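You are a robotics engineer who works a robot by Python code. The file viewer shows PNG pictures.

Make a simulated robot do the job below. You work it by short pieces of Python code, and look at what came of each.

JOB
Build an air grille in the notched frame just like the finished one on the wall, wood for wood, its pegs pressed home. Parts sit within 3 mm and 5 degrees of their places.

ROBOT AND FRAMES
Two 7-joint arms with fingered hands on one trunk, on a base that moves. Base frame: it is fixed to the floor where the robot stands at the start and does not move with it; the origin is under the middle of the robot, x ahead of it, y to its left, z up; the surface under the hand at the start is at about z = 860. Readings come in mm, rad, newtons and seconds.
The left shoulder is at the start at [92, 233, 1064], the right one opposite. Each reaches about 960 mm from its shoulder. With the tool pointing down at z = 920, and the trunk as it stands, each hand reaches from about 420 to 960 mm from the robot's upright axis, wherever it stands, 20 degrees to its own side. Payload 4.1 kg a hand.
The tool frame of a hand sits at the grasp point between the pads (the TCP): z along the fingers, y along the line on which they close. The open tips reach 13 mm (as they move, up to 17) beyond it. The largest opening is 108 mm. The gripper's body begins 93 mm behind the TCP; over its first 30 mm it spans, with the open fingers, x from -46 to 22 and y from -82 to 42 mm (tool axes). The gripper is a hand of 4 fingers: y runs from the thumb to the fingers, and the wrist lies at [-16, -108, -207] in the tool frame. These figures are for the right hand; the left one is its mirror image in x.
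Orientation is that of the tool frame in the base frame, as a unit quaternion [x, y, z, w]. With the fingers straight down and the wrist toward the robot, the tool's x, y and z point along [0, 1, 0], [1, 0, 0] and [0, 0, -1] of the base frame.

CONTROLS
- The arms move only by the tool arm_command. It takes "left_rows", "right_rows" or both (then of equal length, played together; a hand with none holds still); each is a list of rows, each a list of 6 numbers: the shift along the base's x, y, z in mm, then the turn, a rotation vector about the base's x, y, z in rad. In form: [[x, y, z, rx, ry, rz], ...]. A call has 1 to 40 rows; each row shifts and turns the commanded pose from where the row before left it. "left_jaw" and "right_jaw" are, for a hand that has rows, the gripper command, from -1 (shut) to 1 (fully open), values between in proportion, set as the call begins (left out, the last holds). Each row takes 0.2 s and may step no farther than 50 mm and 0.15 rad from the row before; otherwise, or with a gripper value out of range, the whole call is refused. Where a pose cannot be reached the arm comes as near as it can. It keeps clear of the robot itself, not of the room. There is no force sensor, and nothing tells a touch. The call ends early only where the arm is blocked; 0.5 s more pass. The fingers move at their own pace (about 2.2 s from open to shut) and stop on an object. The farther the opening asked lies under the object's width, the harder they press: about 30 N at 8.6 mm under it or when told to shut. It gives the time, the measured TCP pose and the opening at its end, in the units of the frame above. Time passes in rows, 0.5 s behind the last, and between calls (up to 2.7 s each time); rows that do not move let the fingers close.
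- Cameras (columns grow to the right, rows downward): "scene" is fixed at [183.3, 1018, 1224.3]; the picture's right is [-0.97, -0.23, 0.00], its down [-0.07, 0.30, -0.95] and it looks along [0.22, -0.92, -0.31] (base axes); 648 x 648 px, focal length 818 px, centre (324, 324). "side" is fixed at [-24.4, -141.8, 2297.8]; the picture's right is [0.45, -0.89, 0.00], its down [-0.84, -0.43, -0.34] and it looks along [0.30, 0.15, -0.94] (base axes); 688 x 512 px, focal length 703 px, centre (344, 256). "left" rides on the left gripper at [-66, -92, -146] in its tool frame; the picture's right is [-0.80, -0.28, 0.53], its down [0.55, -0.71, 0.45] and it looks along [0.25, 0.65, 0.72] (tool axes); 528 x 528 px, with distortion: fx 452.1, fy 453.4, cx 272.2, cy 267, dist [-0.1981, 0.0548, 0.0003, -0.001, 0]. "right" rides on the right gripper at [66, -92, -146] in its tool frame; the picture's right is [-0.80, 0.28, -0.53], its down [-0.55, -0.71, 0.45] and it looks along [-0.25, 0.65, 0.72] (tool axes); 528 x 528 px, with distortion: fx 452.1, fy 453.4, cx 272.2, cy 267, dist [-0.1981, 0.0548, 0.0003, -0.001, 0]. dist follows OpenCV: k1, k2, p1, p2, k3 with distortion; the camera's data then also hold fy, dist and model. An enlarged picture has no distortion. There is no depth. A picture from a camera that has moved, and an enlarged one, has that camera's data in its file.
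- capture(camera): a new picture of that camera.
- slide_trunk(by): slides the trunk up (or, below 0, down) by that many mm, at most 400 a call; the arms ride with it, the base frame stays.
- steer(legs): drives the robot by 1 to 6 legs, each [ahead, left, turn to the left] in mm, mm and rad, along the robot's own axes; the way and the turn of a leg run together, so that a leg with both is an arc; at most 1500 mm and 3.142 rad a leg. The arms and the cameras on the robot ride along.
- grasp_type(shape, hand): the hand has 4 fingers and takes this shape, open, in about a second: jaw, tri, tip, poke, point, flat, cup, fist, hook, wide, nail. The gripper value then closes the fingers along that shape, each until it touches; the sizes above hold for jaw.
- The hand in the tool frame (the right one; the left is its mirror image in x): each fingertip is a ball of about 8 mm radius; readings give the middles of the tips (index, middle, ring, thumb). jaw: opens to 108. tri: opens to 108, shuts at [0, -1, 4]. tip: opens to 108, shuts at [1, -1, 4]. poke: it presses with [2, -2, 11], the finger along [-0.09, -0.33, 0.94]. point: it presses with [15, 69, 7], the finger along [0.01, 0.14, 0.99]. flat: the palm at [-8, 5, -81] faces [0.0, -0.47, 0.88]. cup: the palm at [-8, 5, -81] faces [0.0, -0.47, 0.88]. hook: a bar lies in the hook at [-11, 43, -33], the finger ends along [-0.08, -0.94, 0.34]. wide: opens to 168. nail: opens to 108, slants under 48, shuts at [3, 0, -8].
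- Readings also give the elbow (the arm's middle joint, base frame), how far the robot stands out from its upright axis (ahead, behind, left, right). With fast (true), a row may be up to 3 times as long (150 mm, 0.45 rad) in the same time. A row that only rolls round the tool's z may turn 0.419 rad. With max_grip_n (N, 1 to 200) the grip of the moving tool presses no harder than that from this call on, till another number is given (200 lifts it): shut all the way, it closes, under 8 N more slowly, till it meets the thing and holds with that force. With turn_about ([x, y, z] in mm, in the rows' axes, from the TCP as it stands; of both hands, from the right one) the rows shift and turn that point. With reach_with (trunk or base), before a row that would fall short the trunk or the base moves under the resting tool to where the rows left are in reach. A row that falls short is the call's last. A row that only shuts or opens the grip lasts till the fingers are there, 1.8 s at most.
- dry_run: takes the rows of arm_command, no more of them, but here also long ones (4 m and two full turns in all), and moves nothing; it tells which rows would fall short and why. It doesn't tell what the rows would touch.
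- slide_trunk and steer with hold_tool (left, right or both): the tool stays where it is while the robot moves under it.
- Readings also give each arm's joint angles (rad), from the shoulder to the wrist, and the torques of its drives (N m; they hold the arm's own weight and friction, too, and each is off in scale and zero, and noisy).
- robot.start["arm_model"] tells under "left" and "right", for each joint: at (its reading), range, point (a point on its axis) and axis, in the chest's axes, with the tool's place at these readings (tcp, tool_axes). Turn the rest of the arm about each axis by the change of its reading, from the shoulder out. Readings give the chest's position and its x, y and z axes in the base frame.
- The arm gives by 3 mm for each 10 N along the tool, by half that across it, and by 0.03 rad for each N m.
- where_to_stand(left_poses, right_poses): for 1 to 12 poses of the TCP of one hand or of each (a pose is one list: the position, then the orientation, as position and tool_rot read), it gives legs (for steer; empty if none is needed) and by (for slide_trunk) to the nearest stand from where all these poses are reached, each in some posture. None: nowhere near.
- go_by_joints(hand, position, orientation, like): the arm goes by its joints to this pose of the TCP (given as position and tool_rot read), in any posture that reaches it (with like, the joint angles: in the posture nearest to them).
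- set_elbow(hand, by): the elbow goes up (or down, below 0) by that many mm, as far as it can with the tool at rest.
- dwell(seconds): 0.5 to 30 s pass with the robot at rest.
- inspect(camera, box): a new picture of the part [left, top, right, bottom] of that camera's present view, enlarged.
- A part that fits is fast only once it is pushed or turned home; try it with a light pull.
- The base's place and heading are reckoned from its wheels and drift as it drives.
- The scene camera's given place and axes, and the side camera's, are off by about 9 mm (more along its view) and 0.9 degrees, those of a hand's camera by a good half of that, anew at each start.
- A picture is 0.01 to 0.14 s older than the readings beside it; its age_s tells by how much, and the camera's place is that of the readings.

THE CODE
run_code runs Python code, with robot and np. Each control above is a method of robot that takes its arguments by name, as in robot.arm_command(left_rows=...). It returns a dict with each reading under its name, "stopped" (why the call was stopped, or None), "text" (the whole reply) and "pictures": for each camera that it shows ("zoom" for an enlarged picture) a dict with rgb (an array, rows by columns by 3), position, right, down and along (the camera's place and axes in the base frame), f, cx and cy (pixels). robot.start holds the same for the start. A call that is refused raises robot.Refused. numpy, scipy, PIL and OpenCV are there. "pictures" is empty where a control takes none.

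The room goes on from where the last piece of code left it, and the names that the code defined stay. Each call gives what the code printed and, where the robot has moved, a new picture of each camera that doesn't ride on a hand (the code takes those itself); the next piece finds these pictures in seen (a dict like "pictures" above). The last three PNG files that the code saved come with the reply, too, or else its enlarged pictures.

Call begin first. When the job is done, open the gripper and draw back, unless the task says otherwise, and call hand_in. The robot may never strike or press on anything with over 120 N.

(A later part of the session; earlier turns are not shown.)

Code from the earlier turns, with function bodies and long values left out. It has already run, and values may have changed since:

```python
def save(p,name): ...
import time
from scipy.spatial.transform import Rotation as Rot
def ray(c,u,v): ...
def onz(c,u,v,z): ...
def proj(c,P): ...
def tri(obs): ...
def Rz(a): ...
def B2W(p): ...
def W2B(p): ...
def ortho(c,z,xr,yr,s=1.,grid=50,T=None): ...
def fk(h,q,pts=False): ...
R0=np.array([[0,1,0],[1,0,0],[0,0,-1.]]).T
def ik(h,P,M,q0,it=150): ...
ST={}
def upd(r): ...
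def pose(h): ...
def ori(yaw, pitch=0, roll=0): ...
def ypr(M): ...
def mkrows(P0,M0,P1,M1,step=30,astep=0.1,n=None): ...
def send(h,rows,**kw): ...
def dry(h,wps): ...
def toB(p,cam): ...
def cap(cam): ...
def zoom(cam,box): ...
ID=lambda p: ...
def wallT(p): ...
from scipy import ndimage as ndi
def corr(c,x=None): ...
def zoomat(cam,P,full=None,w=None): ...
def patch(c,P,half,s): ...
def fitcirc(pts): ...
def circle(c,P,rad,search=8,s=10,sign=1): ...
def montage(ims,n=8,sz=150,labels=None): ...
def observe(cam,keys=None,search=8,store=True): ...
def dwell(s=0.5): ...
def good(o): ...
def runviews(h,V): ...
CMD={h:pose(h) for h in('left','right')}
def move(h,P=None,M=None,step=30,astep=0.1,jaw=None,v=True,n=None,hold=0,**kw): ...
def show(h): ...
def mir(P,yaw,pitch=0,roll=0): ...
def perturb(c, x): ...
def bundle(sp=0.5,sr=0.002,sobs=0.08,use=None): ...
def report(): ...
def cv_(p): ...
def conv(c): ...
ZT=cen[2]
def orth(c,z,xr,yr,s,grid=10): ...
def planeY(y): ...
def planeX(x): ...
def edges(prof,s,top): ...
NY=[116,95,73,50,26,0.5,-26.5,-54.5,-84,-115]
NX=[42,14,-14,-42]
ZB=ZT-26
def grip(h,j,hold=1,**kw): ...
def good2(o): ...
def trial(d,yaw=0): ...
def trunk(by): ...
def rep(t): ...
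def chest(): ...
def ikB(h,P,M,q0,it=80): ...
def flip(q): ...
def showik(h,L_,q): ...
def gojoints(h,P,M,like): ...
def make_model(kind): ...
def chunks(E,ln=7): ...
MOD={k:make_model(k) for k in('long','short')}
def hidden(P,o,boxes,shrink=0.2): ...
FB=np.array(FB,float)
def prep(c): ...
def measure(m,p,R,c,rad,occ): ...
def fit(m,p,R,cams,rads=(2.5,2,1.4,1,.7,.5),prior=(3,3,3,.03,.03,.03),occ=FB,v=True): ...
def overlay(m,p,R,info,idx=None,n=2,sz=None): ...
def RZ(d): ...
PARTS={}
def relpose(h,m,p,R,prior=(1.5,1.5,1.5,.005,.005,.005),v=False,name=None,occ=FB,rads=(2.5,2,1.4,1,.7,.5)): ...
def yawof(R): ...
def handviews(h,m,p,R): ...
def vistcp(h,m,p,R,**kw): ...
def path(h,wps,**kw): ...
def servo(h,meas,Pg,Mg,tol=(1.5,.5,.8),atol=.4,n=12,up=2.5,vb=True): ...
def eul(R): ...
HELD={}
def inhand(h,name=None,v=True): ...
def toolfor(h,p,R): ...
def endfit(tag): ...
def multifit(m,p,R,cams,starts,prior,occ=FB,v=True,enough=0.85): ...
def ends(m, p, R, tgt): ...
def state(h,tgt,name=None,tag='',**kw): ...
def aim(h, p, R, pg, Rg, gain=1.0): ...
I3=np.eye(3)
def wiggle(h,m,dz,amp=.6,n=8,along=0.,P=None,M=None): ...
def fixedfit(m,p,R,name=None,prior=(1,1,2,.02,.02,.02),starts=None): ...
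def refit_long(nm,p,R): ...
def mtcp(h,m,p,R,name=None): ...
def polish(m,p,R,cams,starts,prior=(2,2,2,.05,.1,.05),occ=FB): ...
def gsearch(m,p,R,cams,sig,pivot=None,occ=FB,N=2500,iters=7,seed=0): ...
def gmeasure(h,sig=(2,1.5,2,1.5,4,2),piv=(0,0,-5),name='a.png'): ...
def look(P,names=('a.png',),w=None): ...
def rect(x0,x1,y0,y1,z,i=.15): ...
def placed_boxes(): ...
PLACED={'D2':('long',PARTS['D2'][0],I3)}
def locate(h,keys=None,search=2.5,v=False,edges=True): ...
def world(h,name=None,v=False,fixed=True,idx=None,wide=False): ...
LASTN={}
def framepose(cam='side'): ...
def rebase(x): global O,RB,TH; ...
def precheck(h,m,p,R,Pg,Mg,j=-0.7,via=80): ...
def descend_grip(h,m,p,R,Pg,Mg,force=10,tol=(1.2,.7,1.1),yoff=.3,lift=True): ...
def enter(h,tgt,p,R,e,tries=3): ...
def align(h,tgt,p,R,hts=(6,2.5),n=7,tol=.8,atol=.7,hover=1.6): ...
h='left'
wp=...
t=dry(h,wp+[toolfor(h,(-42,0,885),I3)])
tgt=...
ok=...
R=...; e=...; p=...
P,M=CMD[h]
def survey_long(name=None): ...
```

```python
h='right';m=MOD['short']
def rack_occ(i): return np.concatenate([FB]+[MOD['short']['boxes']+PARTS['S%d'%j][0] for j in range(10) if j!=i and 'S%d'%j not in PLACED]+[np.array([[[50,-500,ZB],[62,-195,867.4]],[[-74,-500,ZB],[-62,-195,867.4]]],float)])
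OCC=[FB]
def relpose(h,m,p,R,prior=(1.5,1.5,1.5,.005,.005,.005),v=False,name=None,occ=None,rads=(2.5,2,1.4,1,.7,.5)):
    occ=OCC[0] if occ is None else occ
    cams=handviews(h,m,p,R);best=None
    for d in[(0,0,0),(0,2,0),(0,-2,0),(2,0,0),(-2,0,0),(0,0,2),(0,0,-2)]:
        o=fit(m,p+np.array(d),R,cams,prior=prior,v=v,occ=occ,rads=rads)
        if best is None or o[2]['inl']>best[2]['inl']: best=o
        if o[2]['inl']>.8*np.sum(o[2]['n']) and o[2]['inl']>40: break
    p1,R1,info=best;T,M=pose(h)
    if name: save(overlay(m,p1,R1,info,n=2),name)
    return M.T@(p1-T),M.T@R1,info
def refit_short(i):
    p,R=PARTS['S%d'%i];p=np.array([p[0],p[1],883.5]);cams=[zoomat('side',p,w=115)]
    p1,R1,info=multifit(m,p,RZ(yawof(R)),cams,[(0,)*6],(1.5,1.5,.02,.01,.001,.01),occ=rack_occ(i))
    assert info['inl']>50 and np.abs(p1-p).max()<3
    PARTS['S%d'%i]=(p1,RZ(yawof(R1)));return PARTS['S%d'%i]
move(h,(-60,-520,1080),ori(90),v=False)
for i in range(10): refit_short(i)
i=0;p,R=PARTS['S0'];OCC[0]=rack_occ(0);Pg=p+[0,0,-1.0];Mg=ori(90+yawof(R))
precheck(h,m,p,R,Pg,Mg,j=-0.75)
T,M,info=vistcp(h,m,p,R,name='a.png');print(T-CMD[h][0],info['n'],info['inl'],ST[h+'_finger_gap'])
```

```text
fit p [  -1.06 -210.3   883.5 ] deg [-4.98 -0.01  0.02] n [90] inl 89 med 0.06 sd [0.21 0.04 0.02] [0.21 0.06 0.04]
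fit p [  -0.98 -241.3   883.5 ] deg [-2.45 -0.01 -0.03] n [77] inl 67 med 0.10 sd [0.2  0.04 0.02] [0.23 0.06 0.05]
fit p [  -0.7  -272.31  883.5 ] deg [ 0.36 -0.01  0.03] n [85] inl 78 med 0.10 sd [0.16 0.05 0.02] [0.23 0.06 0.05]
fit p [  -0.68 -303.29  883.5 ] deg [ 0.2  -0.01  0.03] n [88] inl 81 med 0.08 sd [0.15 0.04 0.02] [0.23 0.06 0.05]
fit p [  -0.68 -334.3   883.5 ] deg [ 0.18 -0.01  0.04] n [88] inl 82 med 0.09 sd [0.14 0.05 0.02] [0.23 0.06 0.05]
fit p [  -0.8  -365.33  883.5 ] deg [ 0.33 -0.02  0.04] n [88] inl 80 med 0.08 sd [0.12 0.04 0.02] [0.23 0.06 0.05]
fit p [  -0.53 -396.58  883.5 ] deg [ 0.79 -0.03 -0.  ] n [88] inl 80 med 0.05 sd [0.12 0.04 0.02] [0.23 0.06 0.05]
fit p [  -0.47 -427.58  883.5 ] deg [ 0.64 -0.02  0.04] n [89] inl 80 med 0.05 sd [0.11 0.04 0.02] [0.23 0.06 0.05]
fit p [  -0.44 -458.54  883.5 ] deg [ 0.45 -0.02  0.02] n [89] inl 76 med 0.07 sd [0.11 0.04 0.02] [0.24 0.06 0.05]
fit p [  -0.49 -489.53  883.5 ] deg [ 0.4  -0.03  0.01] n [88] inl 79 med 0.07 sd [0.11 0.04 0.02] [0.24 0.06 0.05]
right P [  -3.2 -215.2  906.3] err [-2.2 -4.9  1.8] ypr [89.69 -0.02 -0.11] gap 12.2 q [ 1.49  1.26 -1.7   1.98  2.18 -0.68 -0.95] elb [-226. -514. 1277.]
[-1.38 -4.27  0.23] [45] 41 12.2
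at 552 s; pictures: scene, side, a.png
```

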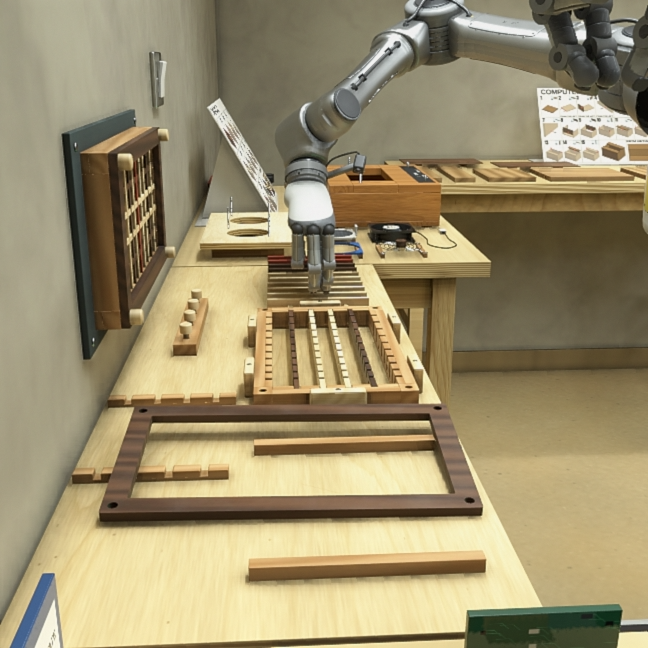

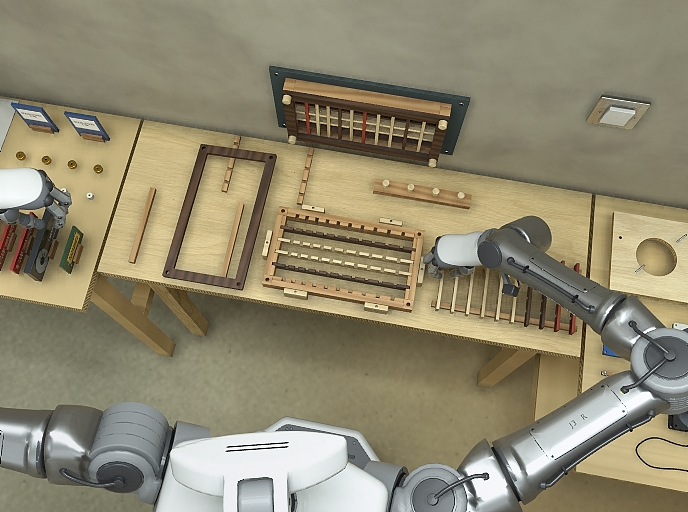

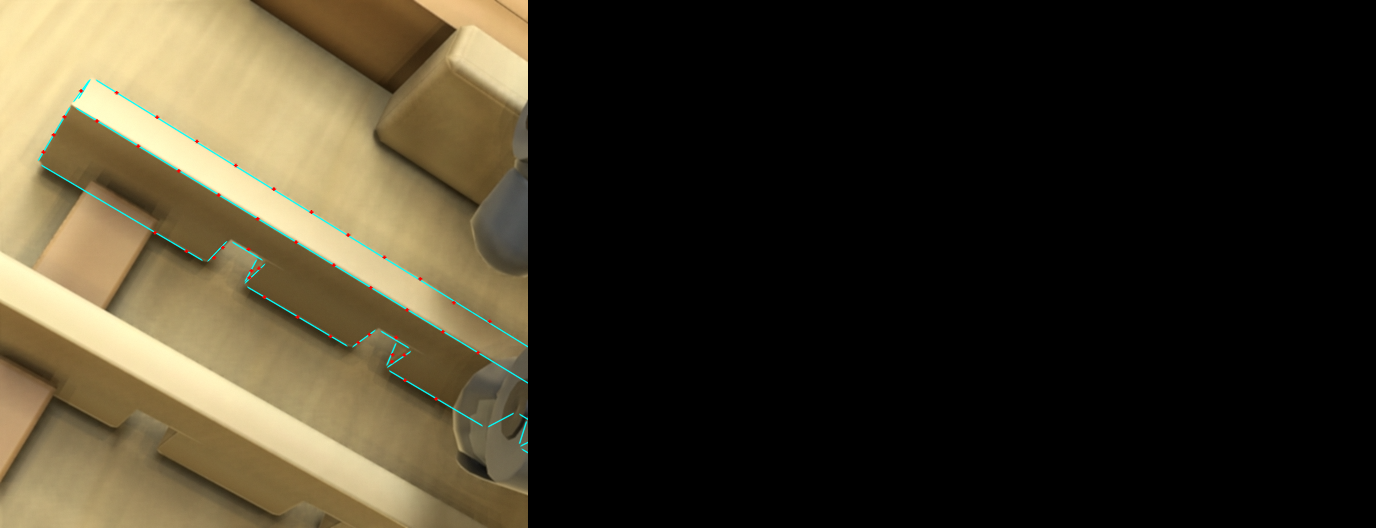

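```python
def descend_grip(h,m,p,R,Pg,Mg,force=10,tol=(1.3,.8,1.1),yoff=.5,lift=True,vb=False):
    f=mtcp(h,m,p,R,'a.png');T,M=f();b=CMD[h][0]-T;assert np.abs(b).max()<7
    bs=[b*.8]
    for k in range(4):
        path(h,[(Pg+np.mean(bs,0)+[0,0,17-k*.7],Mg,4)]);T,M=f();bs.append(CMD[h][0]-T)
        if abs((Mg.T@(T-Pg))[1])<1.3: break
    b=np.mean(bs,0)
    path(h,[(Pg+b+[0,0,4],Mg,7),(Pg+b,Mg,4)])
    ok=servo(h,f,Pg+Mg@[0,yoff,0],Mg,tol=tol,atol=.7,vb=vb,n=14)
    if not ok: raise RuntimeError('not centred')
    T,M=f();HELD[h]=(m,M.T@(p-T),M.T@R);LASTN.pop(h,None)
    grip(h,-1,hold=1,max_grip_n=6);grip(h,-1,hold=2,max_grip_n=force)
    if lift:
        P,M=CMD[h];path(h,[(P+[0,0,10],M,5),(P+[0,0,32],M,4)])
    info=inhand(h,'a.png');print('  tips',ST[h+'_fingertips']);return info
descend_grip(h,m,p,R,Pg,Mg,vb=True)
```

```text
servo err [ 0.86 -0.75 -1.62] deg [ 0.26 -0.03 -0.4 ]
  servo err [-0.31  0.73  0.78] deg [-0.18  0.01 -0.  ]
  in hand [ 1.68 -0.63 -2.69] [  0.82   1.55 -91.6 ] [43] 40 med 0.11 gap 0.9
  tips [[8.2, 8.9, 3.5], [-8.2, 8.6, 4.0], [-27.2, -5.1, -71.6], [0.9, -8.9, 2.5]]
at 563 s; pictures: scene, side, a.png
```

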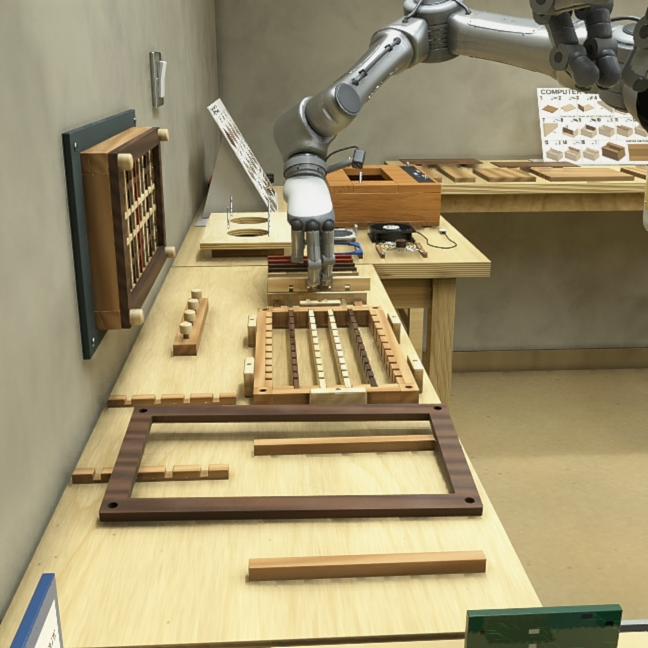

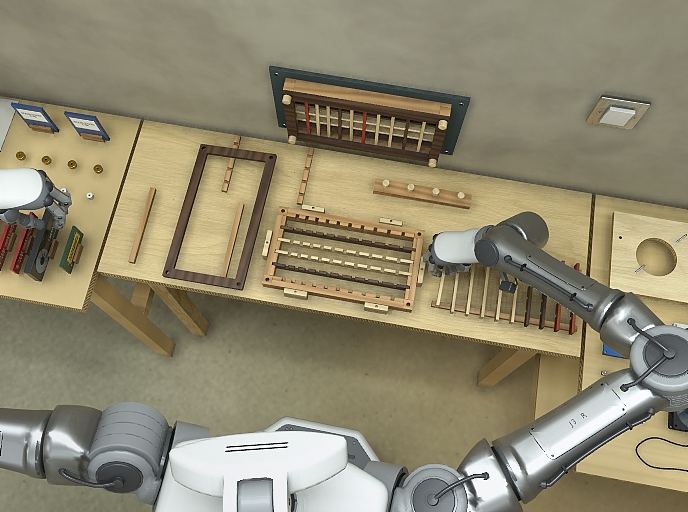

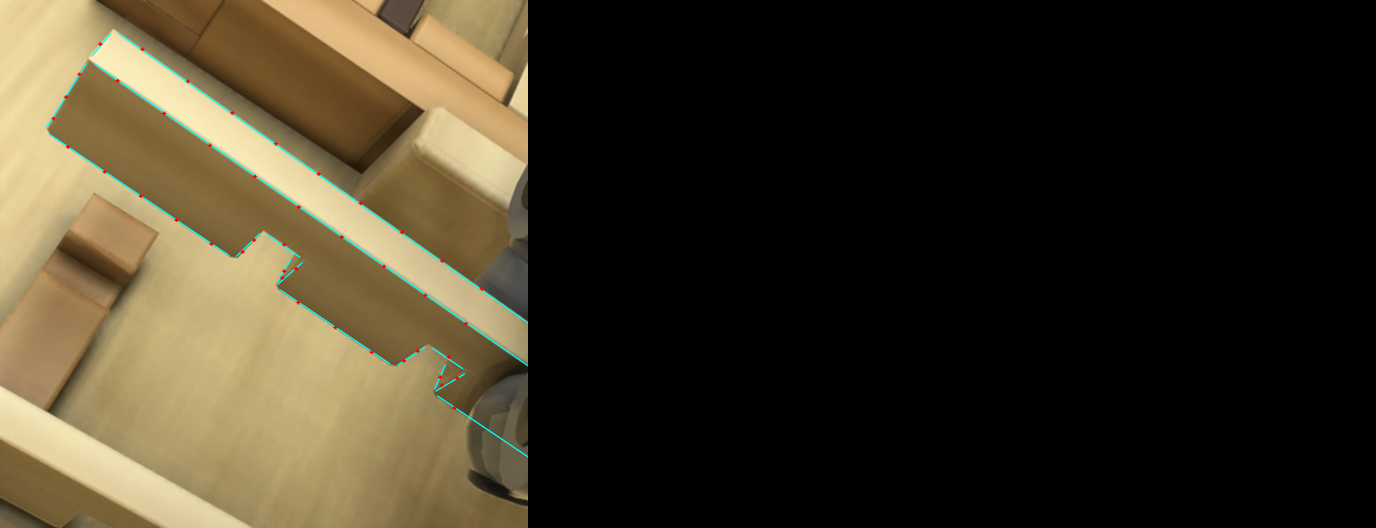

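```python
tgt=(0,NY[6])
for P,M in [toolfor(h,(0,-190,930),I3),toolfor(h,(*tgt,930),I3),toolfor(h,(*tgt,917),I3)]: move(h,P,M,step=20,v=False)
p,R,e=state(h,tgt,'a.png',v=True)
p,R,e,ok=align(h,tgt,p,R,hts=(5.5,2.2),tol=.7);print(ok,HELD[h][1],eul(R0@HELD[h][2]))
```

```text
loc ['hNL', 'sNL', 'sL'] [ 0.6  -0.15 -0.05] [0.03 0.01 0.04] edges (222, np.float64(0.29))
fit p [ -0.09 -30.71 916.1 ] deg [-2.46 -2.25 -1.54] n [42, 37, 94] inl 108 med 0.17 sd [0.06 0.08 0.05] [0.26 0.06 0.1 ]
  wide [ -0.08 -30.71 916.11] [-2.45 -2.25 -1.54] [42, 37, 94] 107
 across [-7.14 -3.04] along 0.68 height [13.71  7.74] deg [-2.46 -2.25 -1.54] inl 108/173 med 0.17 lm 3 cmd [  1.7 -25.9 914.3]
 across [-0.07 -0.92] along 0.40 height [3.49 7.05] deg [1.77 1.34 0.32] inl 133/185 med 0.14 lm 3 cmd [  1.6 -21.5 909.3]
 across [2.46 1.17] along -0.59 height [1.52 3.28] deg [0.82 0.66 0.49] inl 118/187 med 0.17 lm 3 cmd [  1.  -20.7 906.7]
 across [0.03 0.3 ] along 0.41 height [1.5  2.28] deg [ 1.28  0.29 -0.1 ] inl 125/180 med 0.15 lm 3 cmd [  1.2 -21.5 906.3]
True [-0.38 -0.31 -0.66] [  1.18   0.84 -92.52]
at 571 s; pictures: scene, side, a.png
```

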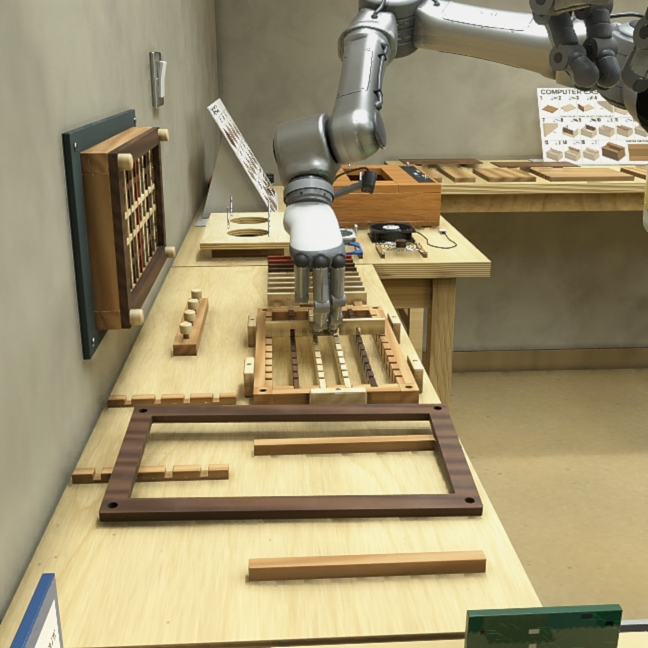

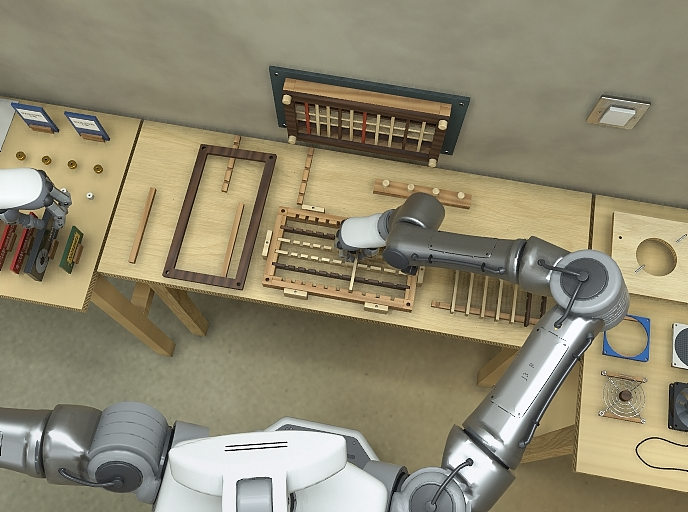

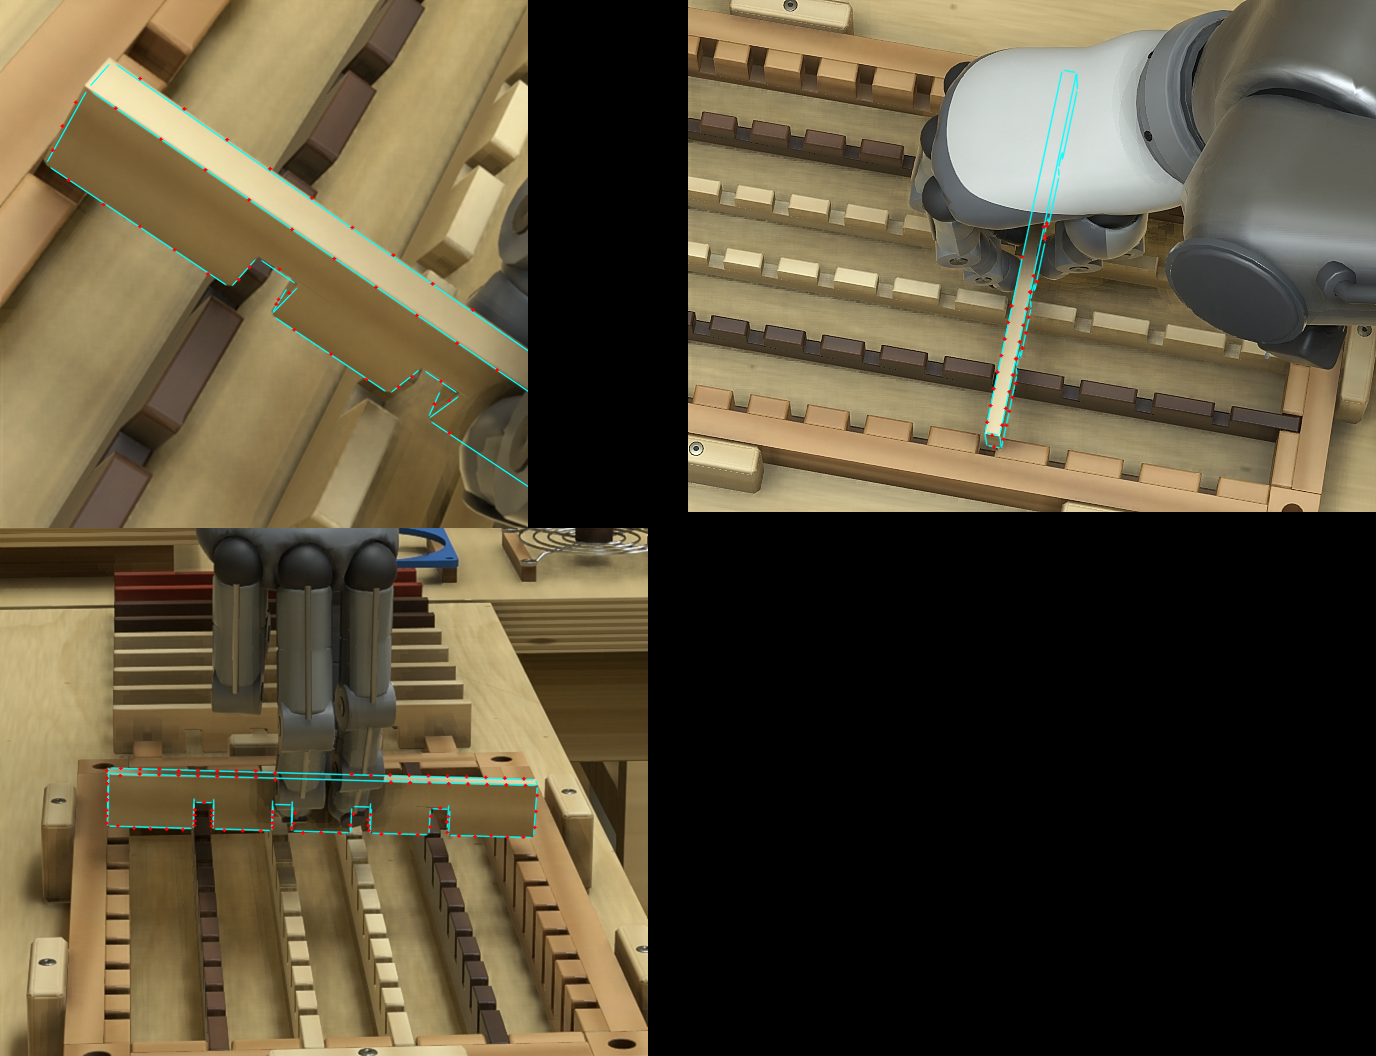

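```python
p,R,e,ok=enter(h,tgt,p,R,e);print(ok,HELD[h][1],eul(R0@HELD[h][2]))
```

```text
enter across [0.22 0.55] along 0.49 height [-2.02 -2.34] deg [-1.61 -0.12 -0.12] inl 93/170 med 0.22 lm 3 cmd [  1.  -21.4 901.6]
True [ 0.31 -0.74 -1.1 ] [ -1.23   0.5  -92.61]
at 574 s; pictures: scene, side, a.png
```

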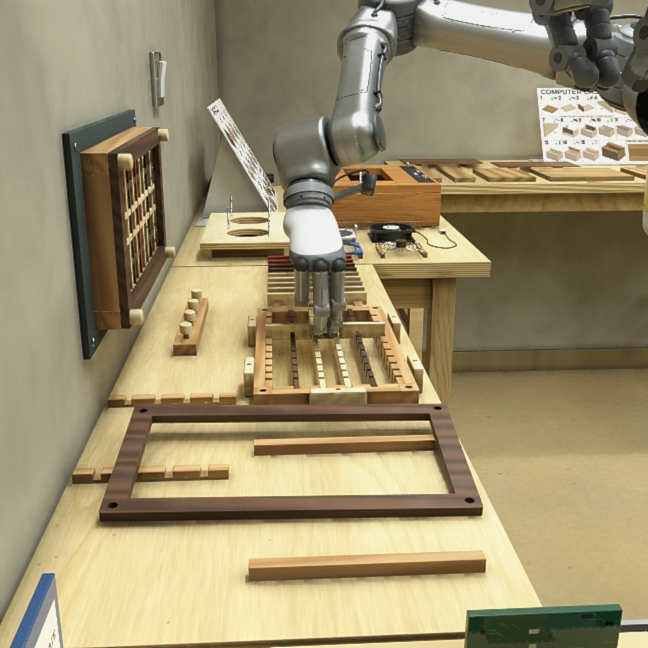

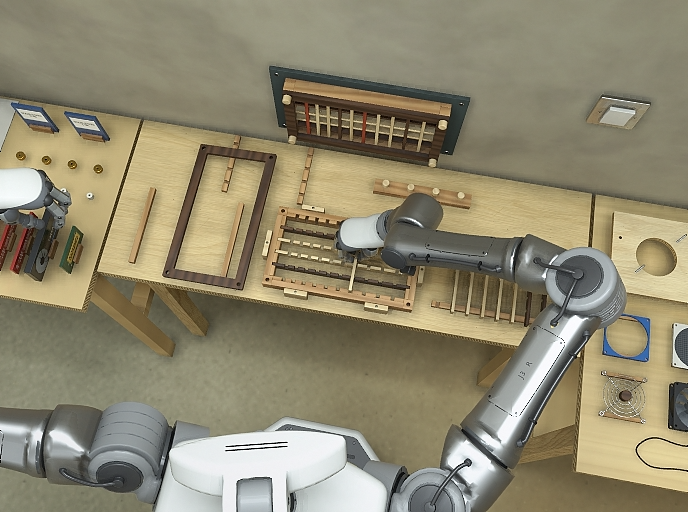

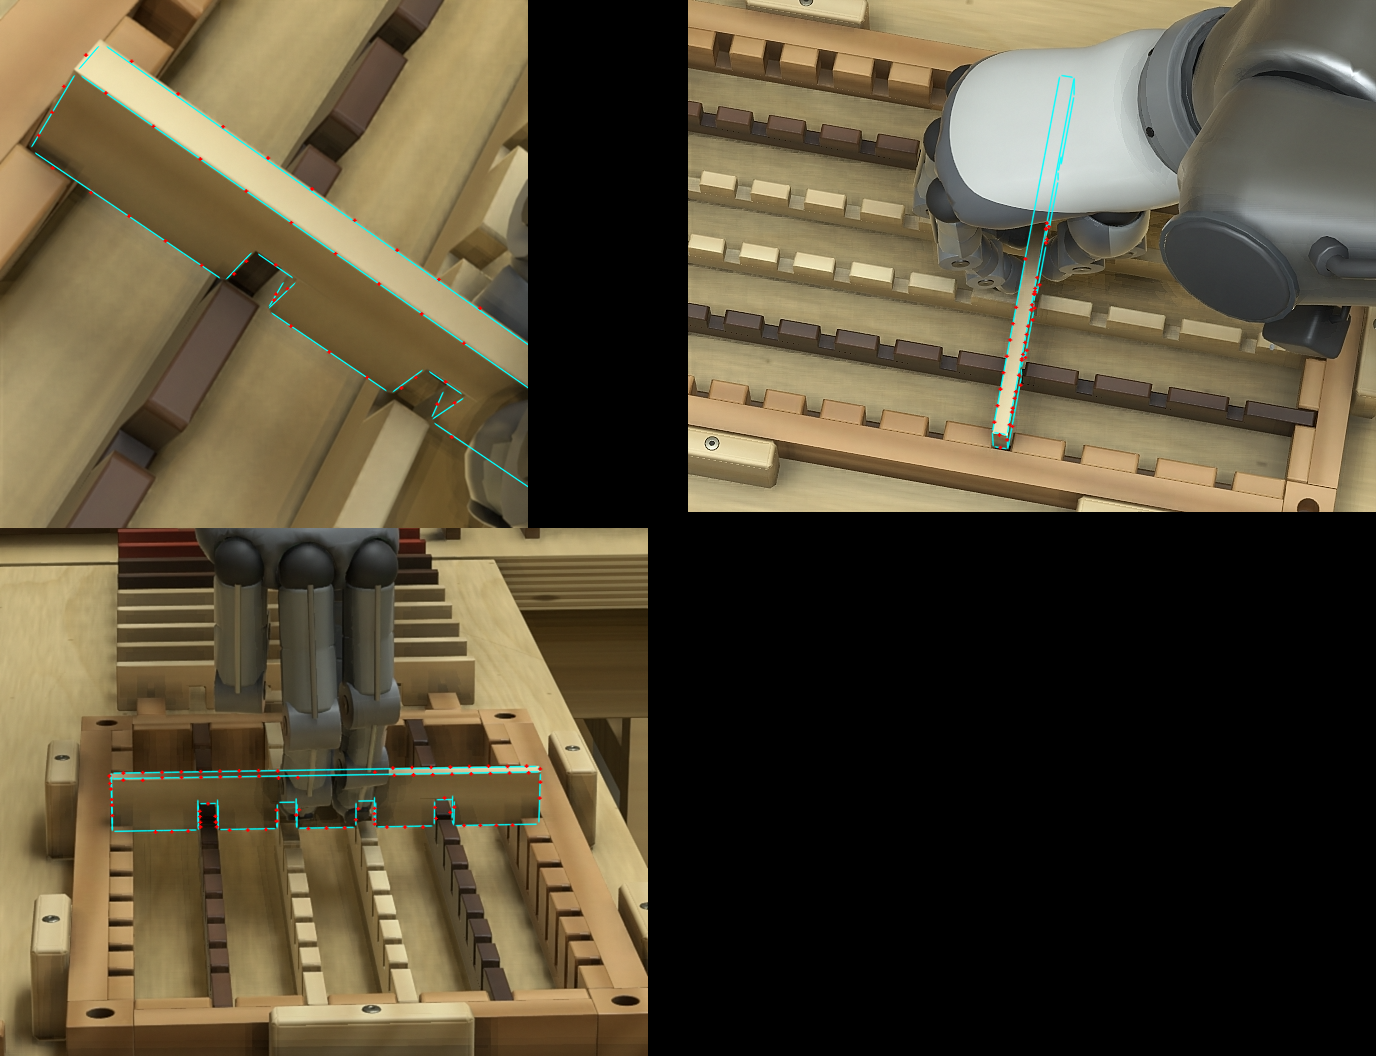

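```python
path(h,[(CMD[h][0]+[-.3,-.2,-4.3],None,5)]);p,R,e=state(h,tgt)
print(grip(h,-0.76,hold=4));HELD.pop(h);LASTN.pop(h,None)
P,M=CMD[h];path(h,[(P+[0,0,20],M,5),(P+[0,-30,70],M,3)]);move(h,(0,-260,990),ori(90),v=False)
def check_short(y,name='a.png',z0=None):
    p=np.array([0,y,ZT+5.]);cams=[zoomat('side',p,w=115),zoomat('scene',p,w=170)];occ=placed_boxes();best=None
    for z,a in((0,0),(10,0),(5,3.7),(5,-3.7),(5,0),(14,0)):
        o=fit(MOD['short'],np.array([0,y,ZT+z]),Rot.from_euler('y',a,degrees=True).as_matrix(),cams,prior=(1,.5,3,.01,.05,.005),occ=occ,v=False,rads=(2,1.4,1,.7,.5))
        if best is None or o[2]['inl']>best[2]['inl']: best=o
        print('   start',z,a,o[0],eul(o[1]),o[2]['n'],o[2]['inl'])
    p,R,info=best;save(np.hstack([cams[0]['rgb'],cams[1]['rgb'][68:580]]),name);return p,R
p,R=check_short(tgt[1])
```

```text
across [-0.56 -0.47] along 0.00 height [-4.28 -5.05] deg [ 1.35 -0.29 -0.03] inl 119/159 med 0.14 lm 3 cmd [  0.7 -21.6 897.3]
12.7
   start 0 0 [ -0.17 -26.38 885.43] [1.21 0.05 0.  ] [72, 34] 82
   start 10 0 [ -0.04 -26.71 894.66] [1.14 0.06 0.01] [83, 75] 101
   start 5 3.7 [  0.61 -26.66 892.56] [1.26 2.11 0.07] [84, 45] 100
   start 5 -3.7 [ -0.89 -26.59 890.84] [ 1.27 -3.82 -0.14] [70, 31] 73
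   start 5 0 [ -0.02 -26.66 892.51] [1.29 0.11 0.01] [81, 42] 111
   start 14 0 [  0.06 -26.84 897.38] [1.32 0.85 0.05] [87, 53] 109
at 581 s; pictures: scene, side, a.png
```

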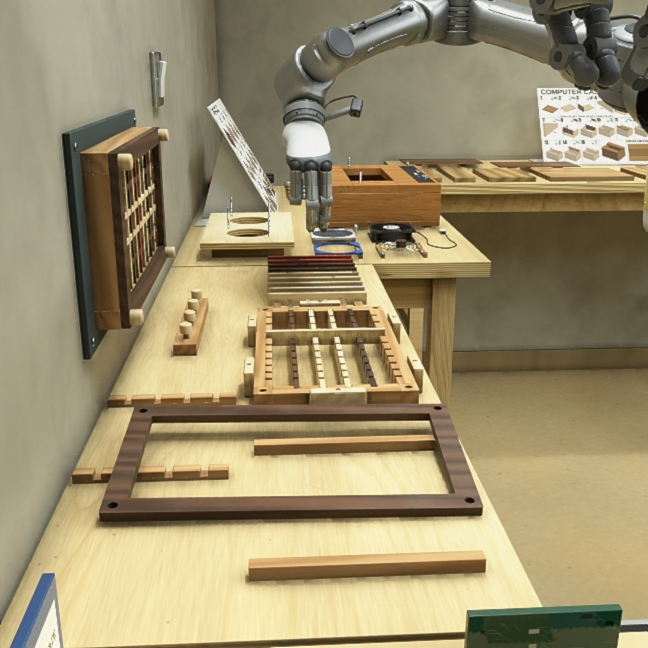

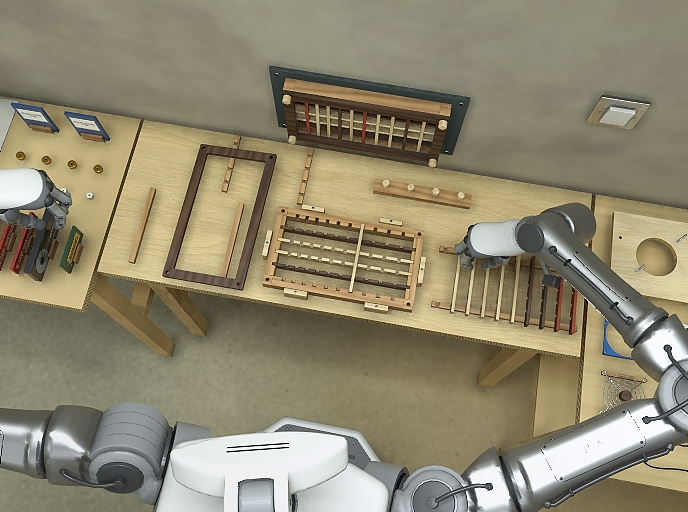

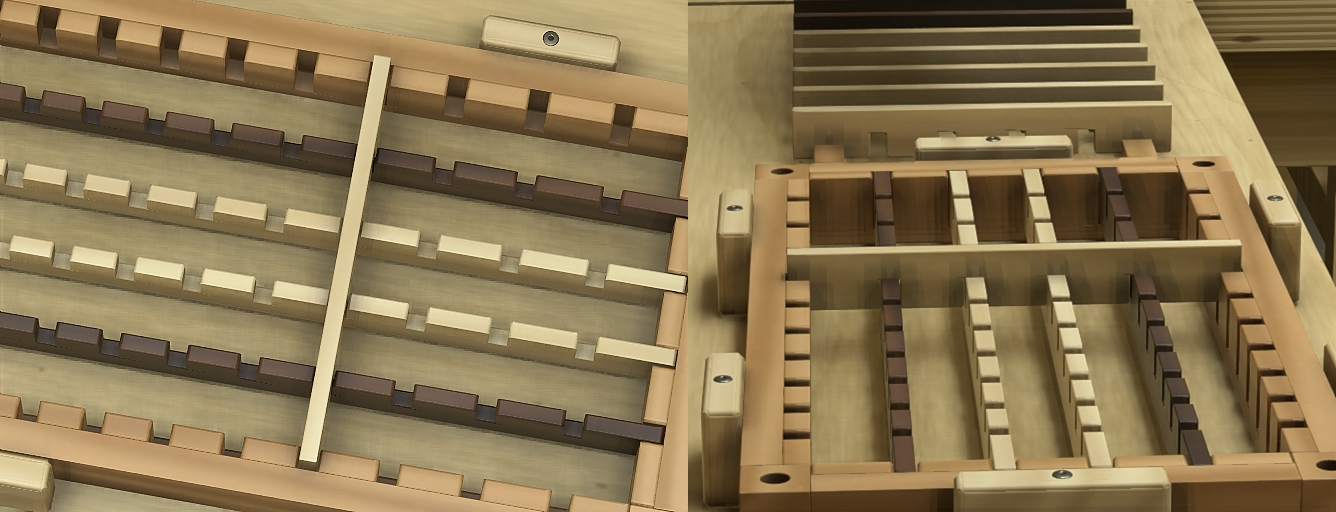

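```python
def short_height(y,z=None,vis=False):
    z=z or zoomat('scene',(0,y,ZT+5),w=175);s=10
    im=ortho(corr(z),0,(ZT-6,ZT+22),(-80,80),s,0,T=planeY(y));g=np.log(im.astype(float).mean(2)+10)
    th=6*(z['position'][2]-ZT)/(z['position'][1]-y);n=int(round(th*s/2));out=[]
    for x0,x1 in((48,66),(20,36),(-36,-20),(-66,-48)):
        pr=g[:,int((80-x1)*s):int((80-x0)*s)].mean(1);gr=np.gradient(ndi.gaussian_filter1d(pr,2))
        sc=np.full(len(pr),-9.);a=gr[:-2*n];b=-gr[2*n:];sc[n:-n]=b+np.minimum(np.abs(a),b)
        out.append(ZT+22-sc.argmax()/s-ZT)
    return (np.array(out),im) if vis else np.array(out)
hh,im=short_height(tgt[1],vis=True);print(hh)
def circles(h,P,M,dz,r=1.,turns=2,n=6):
    w=[(P+[r*np.cos(2*np.pi*k/n),r*np.sin(2*np.pi*k/n),dz*min(1,(k+1)/n)],M,1) for k in range(turns*n)]+[(P+[0,0,dz],M,1)]
    path(h,w)
y=tgt[1];Mg=ori(90);grip(h,-0.93,hold=3,max_grip_n=10);print(ST[h+'_fingertips'])
Pp=np.array([0,y-9.5,ZT+hh.mean()+12])
move(h,Pp+[0,0,30],Mg,step=20,v=False);move(h,Pp+[0,0,5],Mg,step=5,v=False)
T,M,x,nl=locate(h,v=True);b=CMD[h][0]-T;print(b)
path(h,[(Pp+b+[0,0,3],Mg,3)]);T,M,x,nl=locate(h);b=(b+CMD[h][0]-T)/2;print(T,b)
look(T)
```

```text
[9.  9.1 9.2 9.2]
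[[8.8, 9.4, 3.6], [-10.2, 9.7, 3.6], [-27.0, -7.8, -59.8], [1.0, -10.3, 3.6]]
  loc ['hNL', 'sNL', 'sL'] [-0.22  0.53  0.01] [ 0.06  0.07 -0.03] edges (274, np.float64(0.3))
[1.19 3.18 1.83]
[  1.87 -37.06 909.66] [0.25 3.71 1.76]
at 588 s; pictures: scene, side, a.png
```

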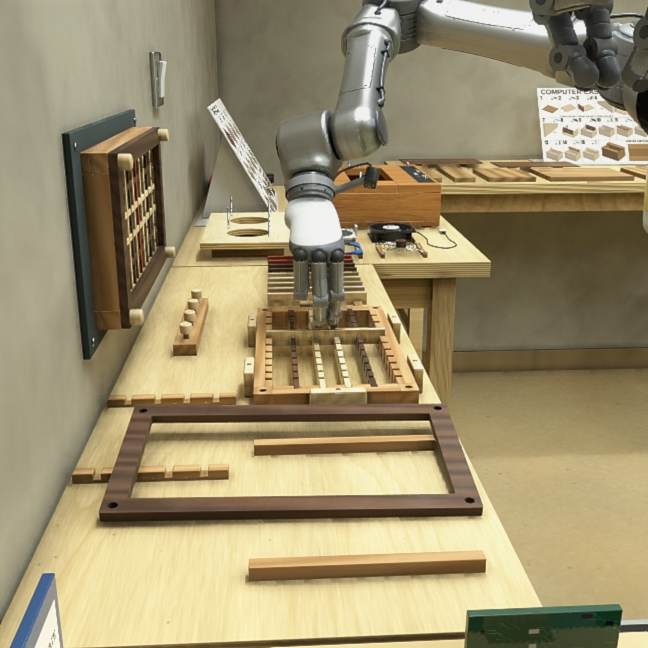

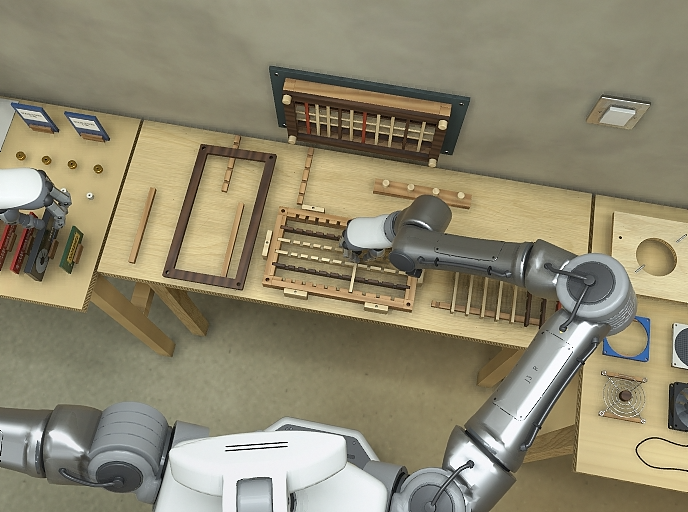

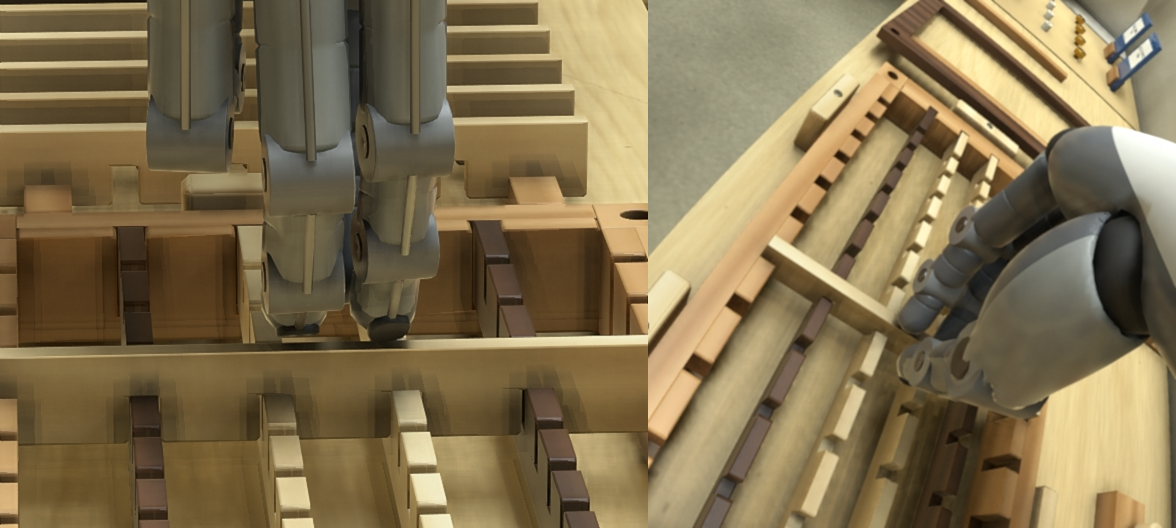

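```python
path(h,[(Pp+b,Mg,3)])
circles(h,Pp+b,Mg,-2.5,r=1.);print(short_height(y),locate(h)[0])
look(pose(h)[0])
```

```text
[-0.3 -0.3  0.2  0.2] [  1.86 -34.94 903.18]
at 592 s; pictures: scene, side, a.png
```

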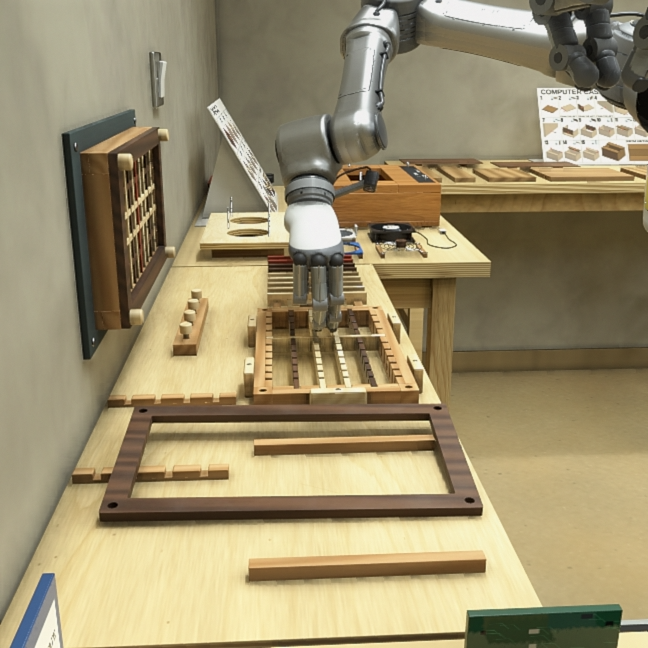

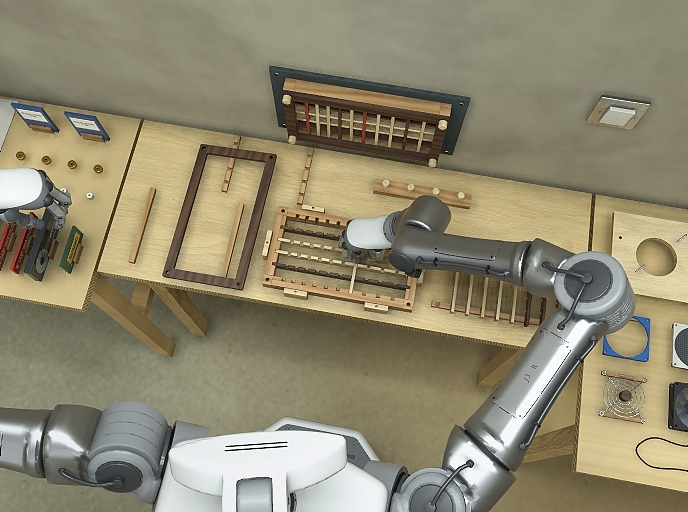

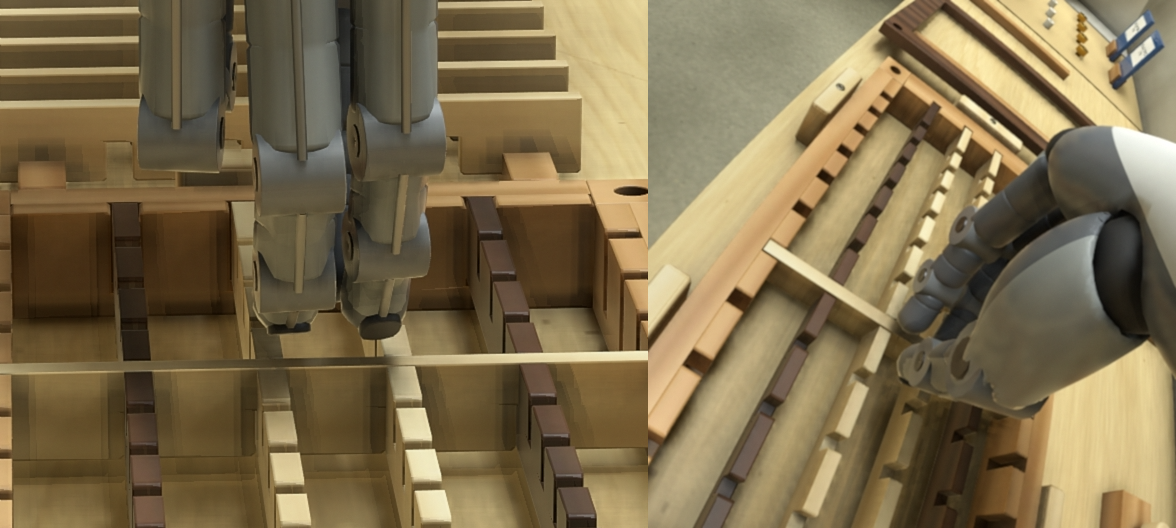

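```python
import inspect as _i
def make_short():
    nw=3.55;Lh=76.3;ns=sorted(NX);poly=[(-Lh,0),(-Lh,-20)]
    for n in ns: poly+=[(n-nw,-20),(n-nw,-9.7),(n+nw,-9.7),(n+nw,-20)]
    poly+=[(Lh,-20),(Lh,0)];P=lambda a,b,c:np.array([a,b,c],float)
    bx=[(P(-Lh,-3,-9.7),P(Lh,3,0))];e=[-Lh]+[v for n in ns for v in(n-nw,n+nw)]+[Lh]
    bx+=[(P(e[i],-3,-20),P(e[i+1],3,-9.2)) for i in range(0,len(e),2)]
    E=[];ins=lambda c:c-0.1 if c==0 else(c+0.1 if c==-20 else c)
    for i,(a,c) in enumerate(poly):
        a2,c2=poly[(i+1)%len(poly)]
        for b in(-2.92,2.92): E.append((P(a,b,ins(c)),P(a2,b,ins(c2))))
        E.append((P(a,-3,ins(c)),P(a,3,ins(c))))
    return dict(boxes=np.array(bx),E=np.array(E),ch=chunks(E,5.5))
MOD['short']=make_short();m=MOD['short']
PLACED['S0']=('short',np.array([0,NY[6],ZT]),I3)
path(h,[(CMD[h][0]+[0,0,25],None,4)])
CMD[h]=(CMD[h][0]-[0,3,1],CMD[h][1])
def press_home(h,y,hh):
    Mg=ori(90);grip(h,-0.93,hold=2,max_grip_n=10)
    Pp=np.array([0,y-9.5,ZT+hh.mean()+12]);move(h,Pp+[0,0,8],Mg,step=8,v=False)
    T=locate(h)[0];b=CMD[h][0]-T;path(h,[(Pp+b+[0,0,3],Mg,3)]);T=locate(h)[0];b=(b+CMD[h][0]-T)/2
    for k,(dz,r) in enumerate([(-2.5,1.),(-3.5,1.5),(-4,1.8)]):
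        Pp[2]=ZT+hh.mean()+12;path(h,[(Pp+b,Mg,3)]);circles(h,Pp+b,Mg,dz,r=r);hh=short_height(y);print('  pressed, height',hh)
        if hh.max()<1.2: break
    path(h,[(CMD[h][0]+[0,0,25],None,4)]);return hh
def do_short(i,k):
    h='right';m=MOD['short'];nm='S%d'%i;p,R=PARTS[nm];y=NY[k];tgt=(0,y)
    P,M=CMD[h];move(h,(0,P[1],max(P[2],950)),ori(90),v=False)
    move(h,(0,p[1],950),ori(90),step=25,jaw=-0.6,v=False)
    fx=framepose()
    if np.abs(fx[:2]).max()<2 and abs(fx[2])<.01: rebase(fx)
    p,R=PARTS[nm];OCC[0]=rack_occ(i);Pg=p+[0,0,-.6];Mg=ori(90+yawof(R))
    move(h,Pg+[0,0,24],Mg,step=10,jaw=-0.75,hold=2,v=False)
    info=descend_grip(h,m,p,R,Pg,Mg)
    rp=HELD[h][1];assert info['inl']>30 and np.abs(rp).max()<5,'odd grip'
    for P,M in [toolfor(h,(0,p[1]+15,930),I3),toolfor(h,(*tgt,930),I3),toolfor(h,(*tgt,917),I3)]: move(h,P,M,step=22,v=False)
    p,R,e=state(h,tgt)
    p,R,e,ok=align(h,tgt,p,R,hts=(5.5,2.2),tol=.75,n=9);assert ok,'not aligned'
    p,R,e,ok=enter(h,tgt,p,R,e);assert ok,'not entered'
    finish_short(i,k,e)
def finish_short(i,k,e):
    h='right';y=NY[k];tgt=(0,y);depth=4-HELD[h][1][2];zt=min(-4.,-(20-7.8-depth)+.3)
    if zt-e[:,2].mean()<-.8:
        path(h,[(CMD[h][0]+[-.5*e[:,1].mean(),-.5*e[:,0].mean(),zt-e[:,2].mean()],None,4)]);p,R,e=state(h,tgt,tag='low')
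    assert e[:,2].max()<-2,'shallow'
    grip(h,-0.76,hold=3);HELD.pop(h);LASTN.pop(h,None)
    P,M=CMD[h];path(h,[(P+[0,0,22],M,5)]);hh=short_height(y);print('  released, height',hh)
    assert hh.max()<16
    if hh.max()>1.2: hh=press_home(h,y,hh)
    assert hh.max()<1.2,'not home'
    PLACED['S%d'%i]=('short',np.array([0,y,ZT]),I3)
    save(np.hstack([zoomat('side',(0,0,ZT),w=190)['rgb'],zoomat('scene',(0,0,ZT),w=190)['rgb'][68:580]]),'b.png')
t0=time.time();do_short(1,9);print(time.time()-t0)
```

```text
frame shift [-0.   -0.25] deg -0.014 4 res 0.08
Traceback (most recent call last):
  File "code84", line 54, in <module>
    t0=time.time();do_short(1,9);print(time.time()-t0)
                   ~~~~~~~~^^^^^
  File "code84", line 35, in do_short
    info=descend_grip(h,m,p,R,Pg,Mg)
  File "code78", line 11, in descend_grip
    if not ok: raise RuntimeError('not centred')
               ^^^^^^^^^^^^^^^^^^^^^^^^^^^^^^^^^
RuntimeError: not centred
at 624 s; pictures: scene, side, a.png
```

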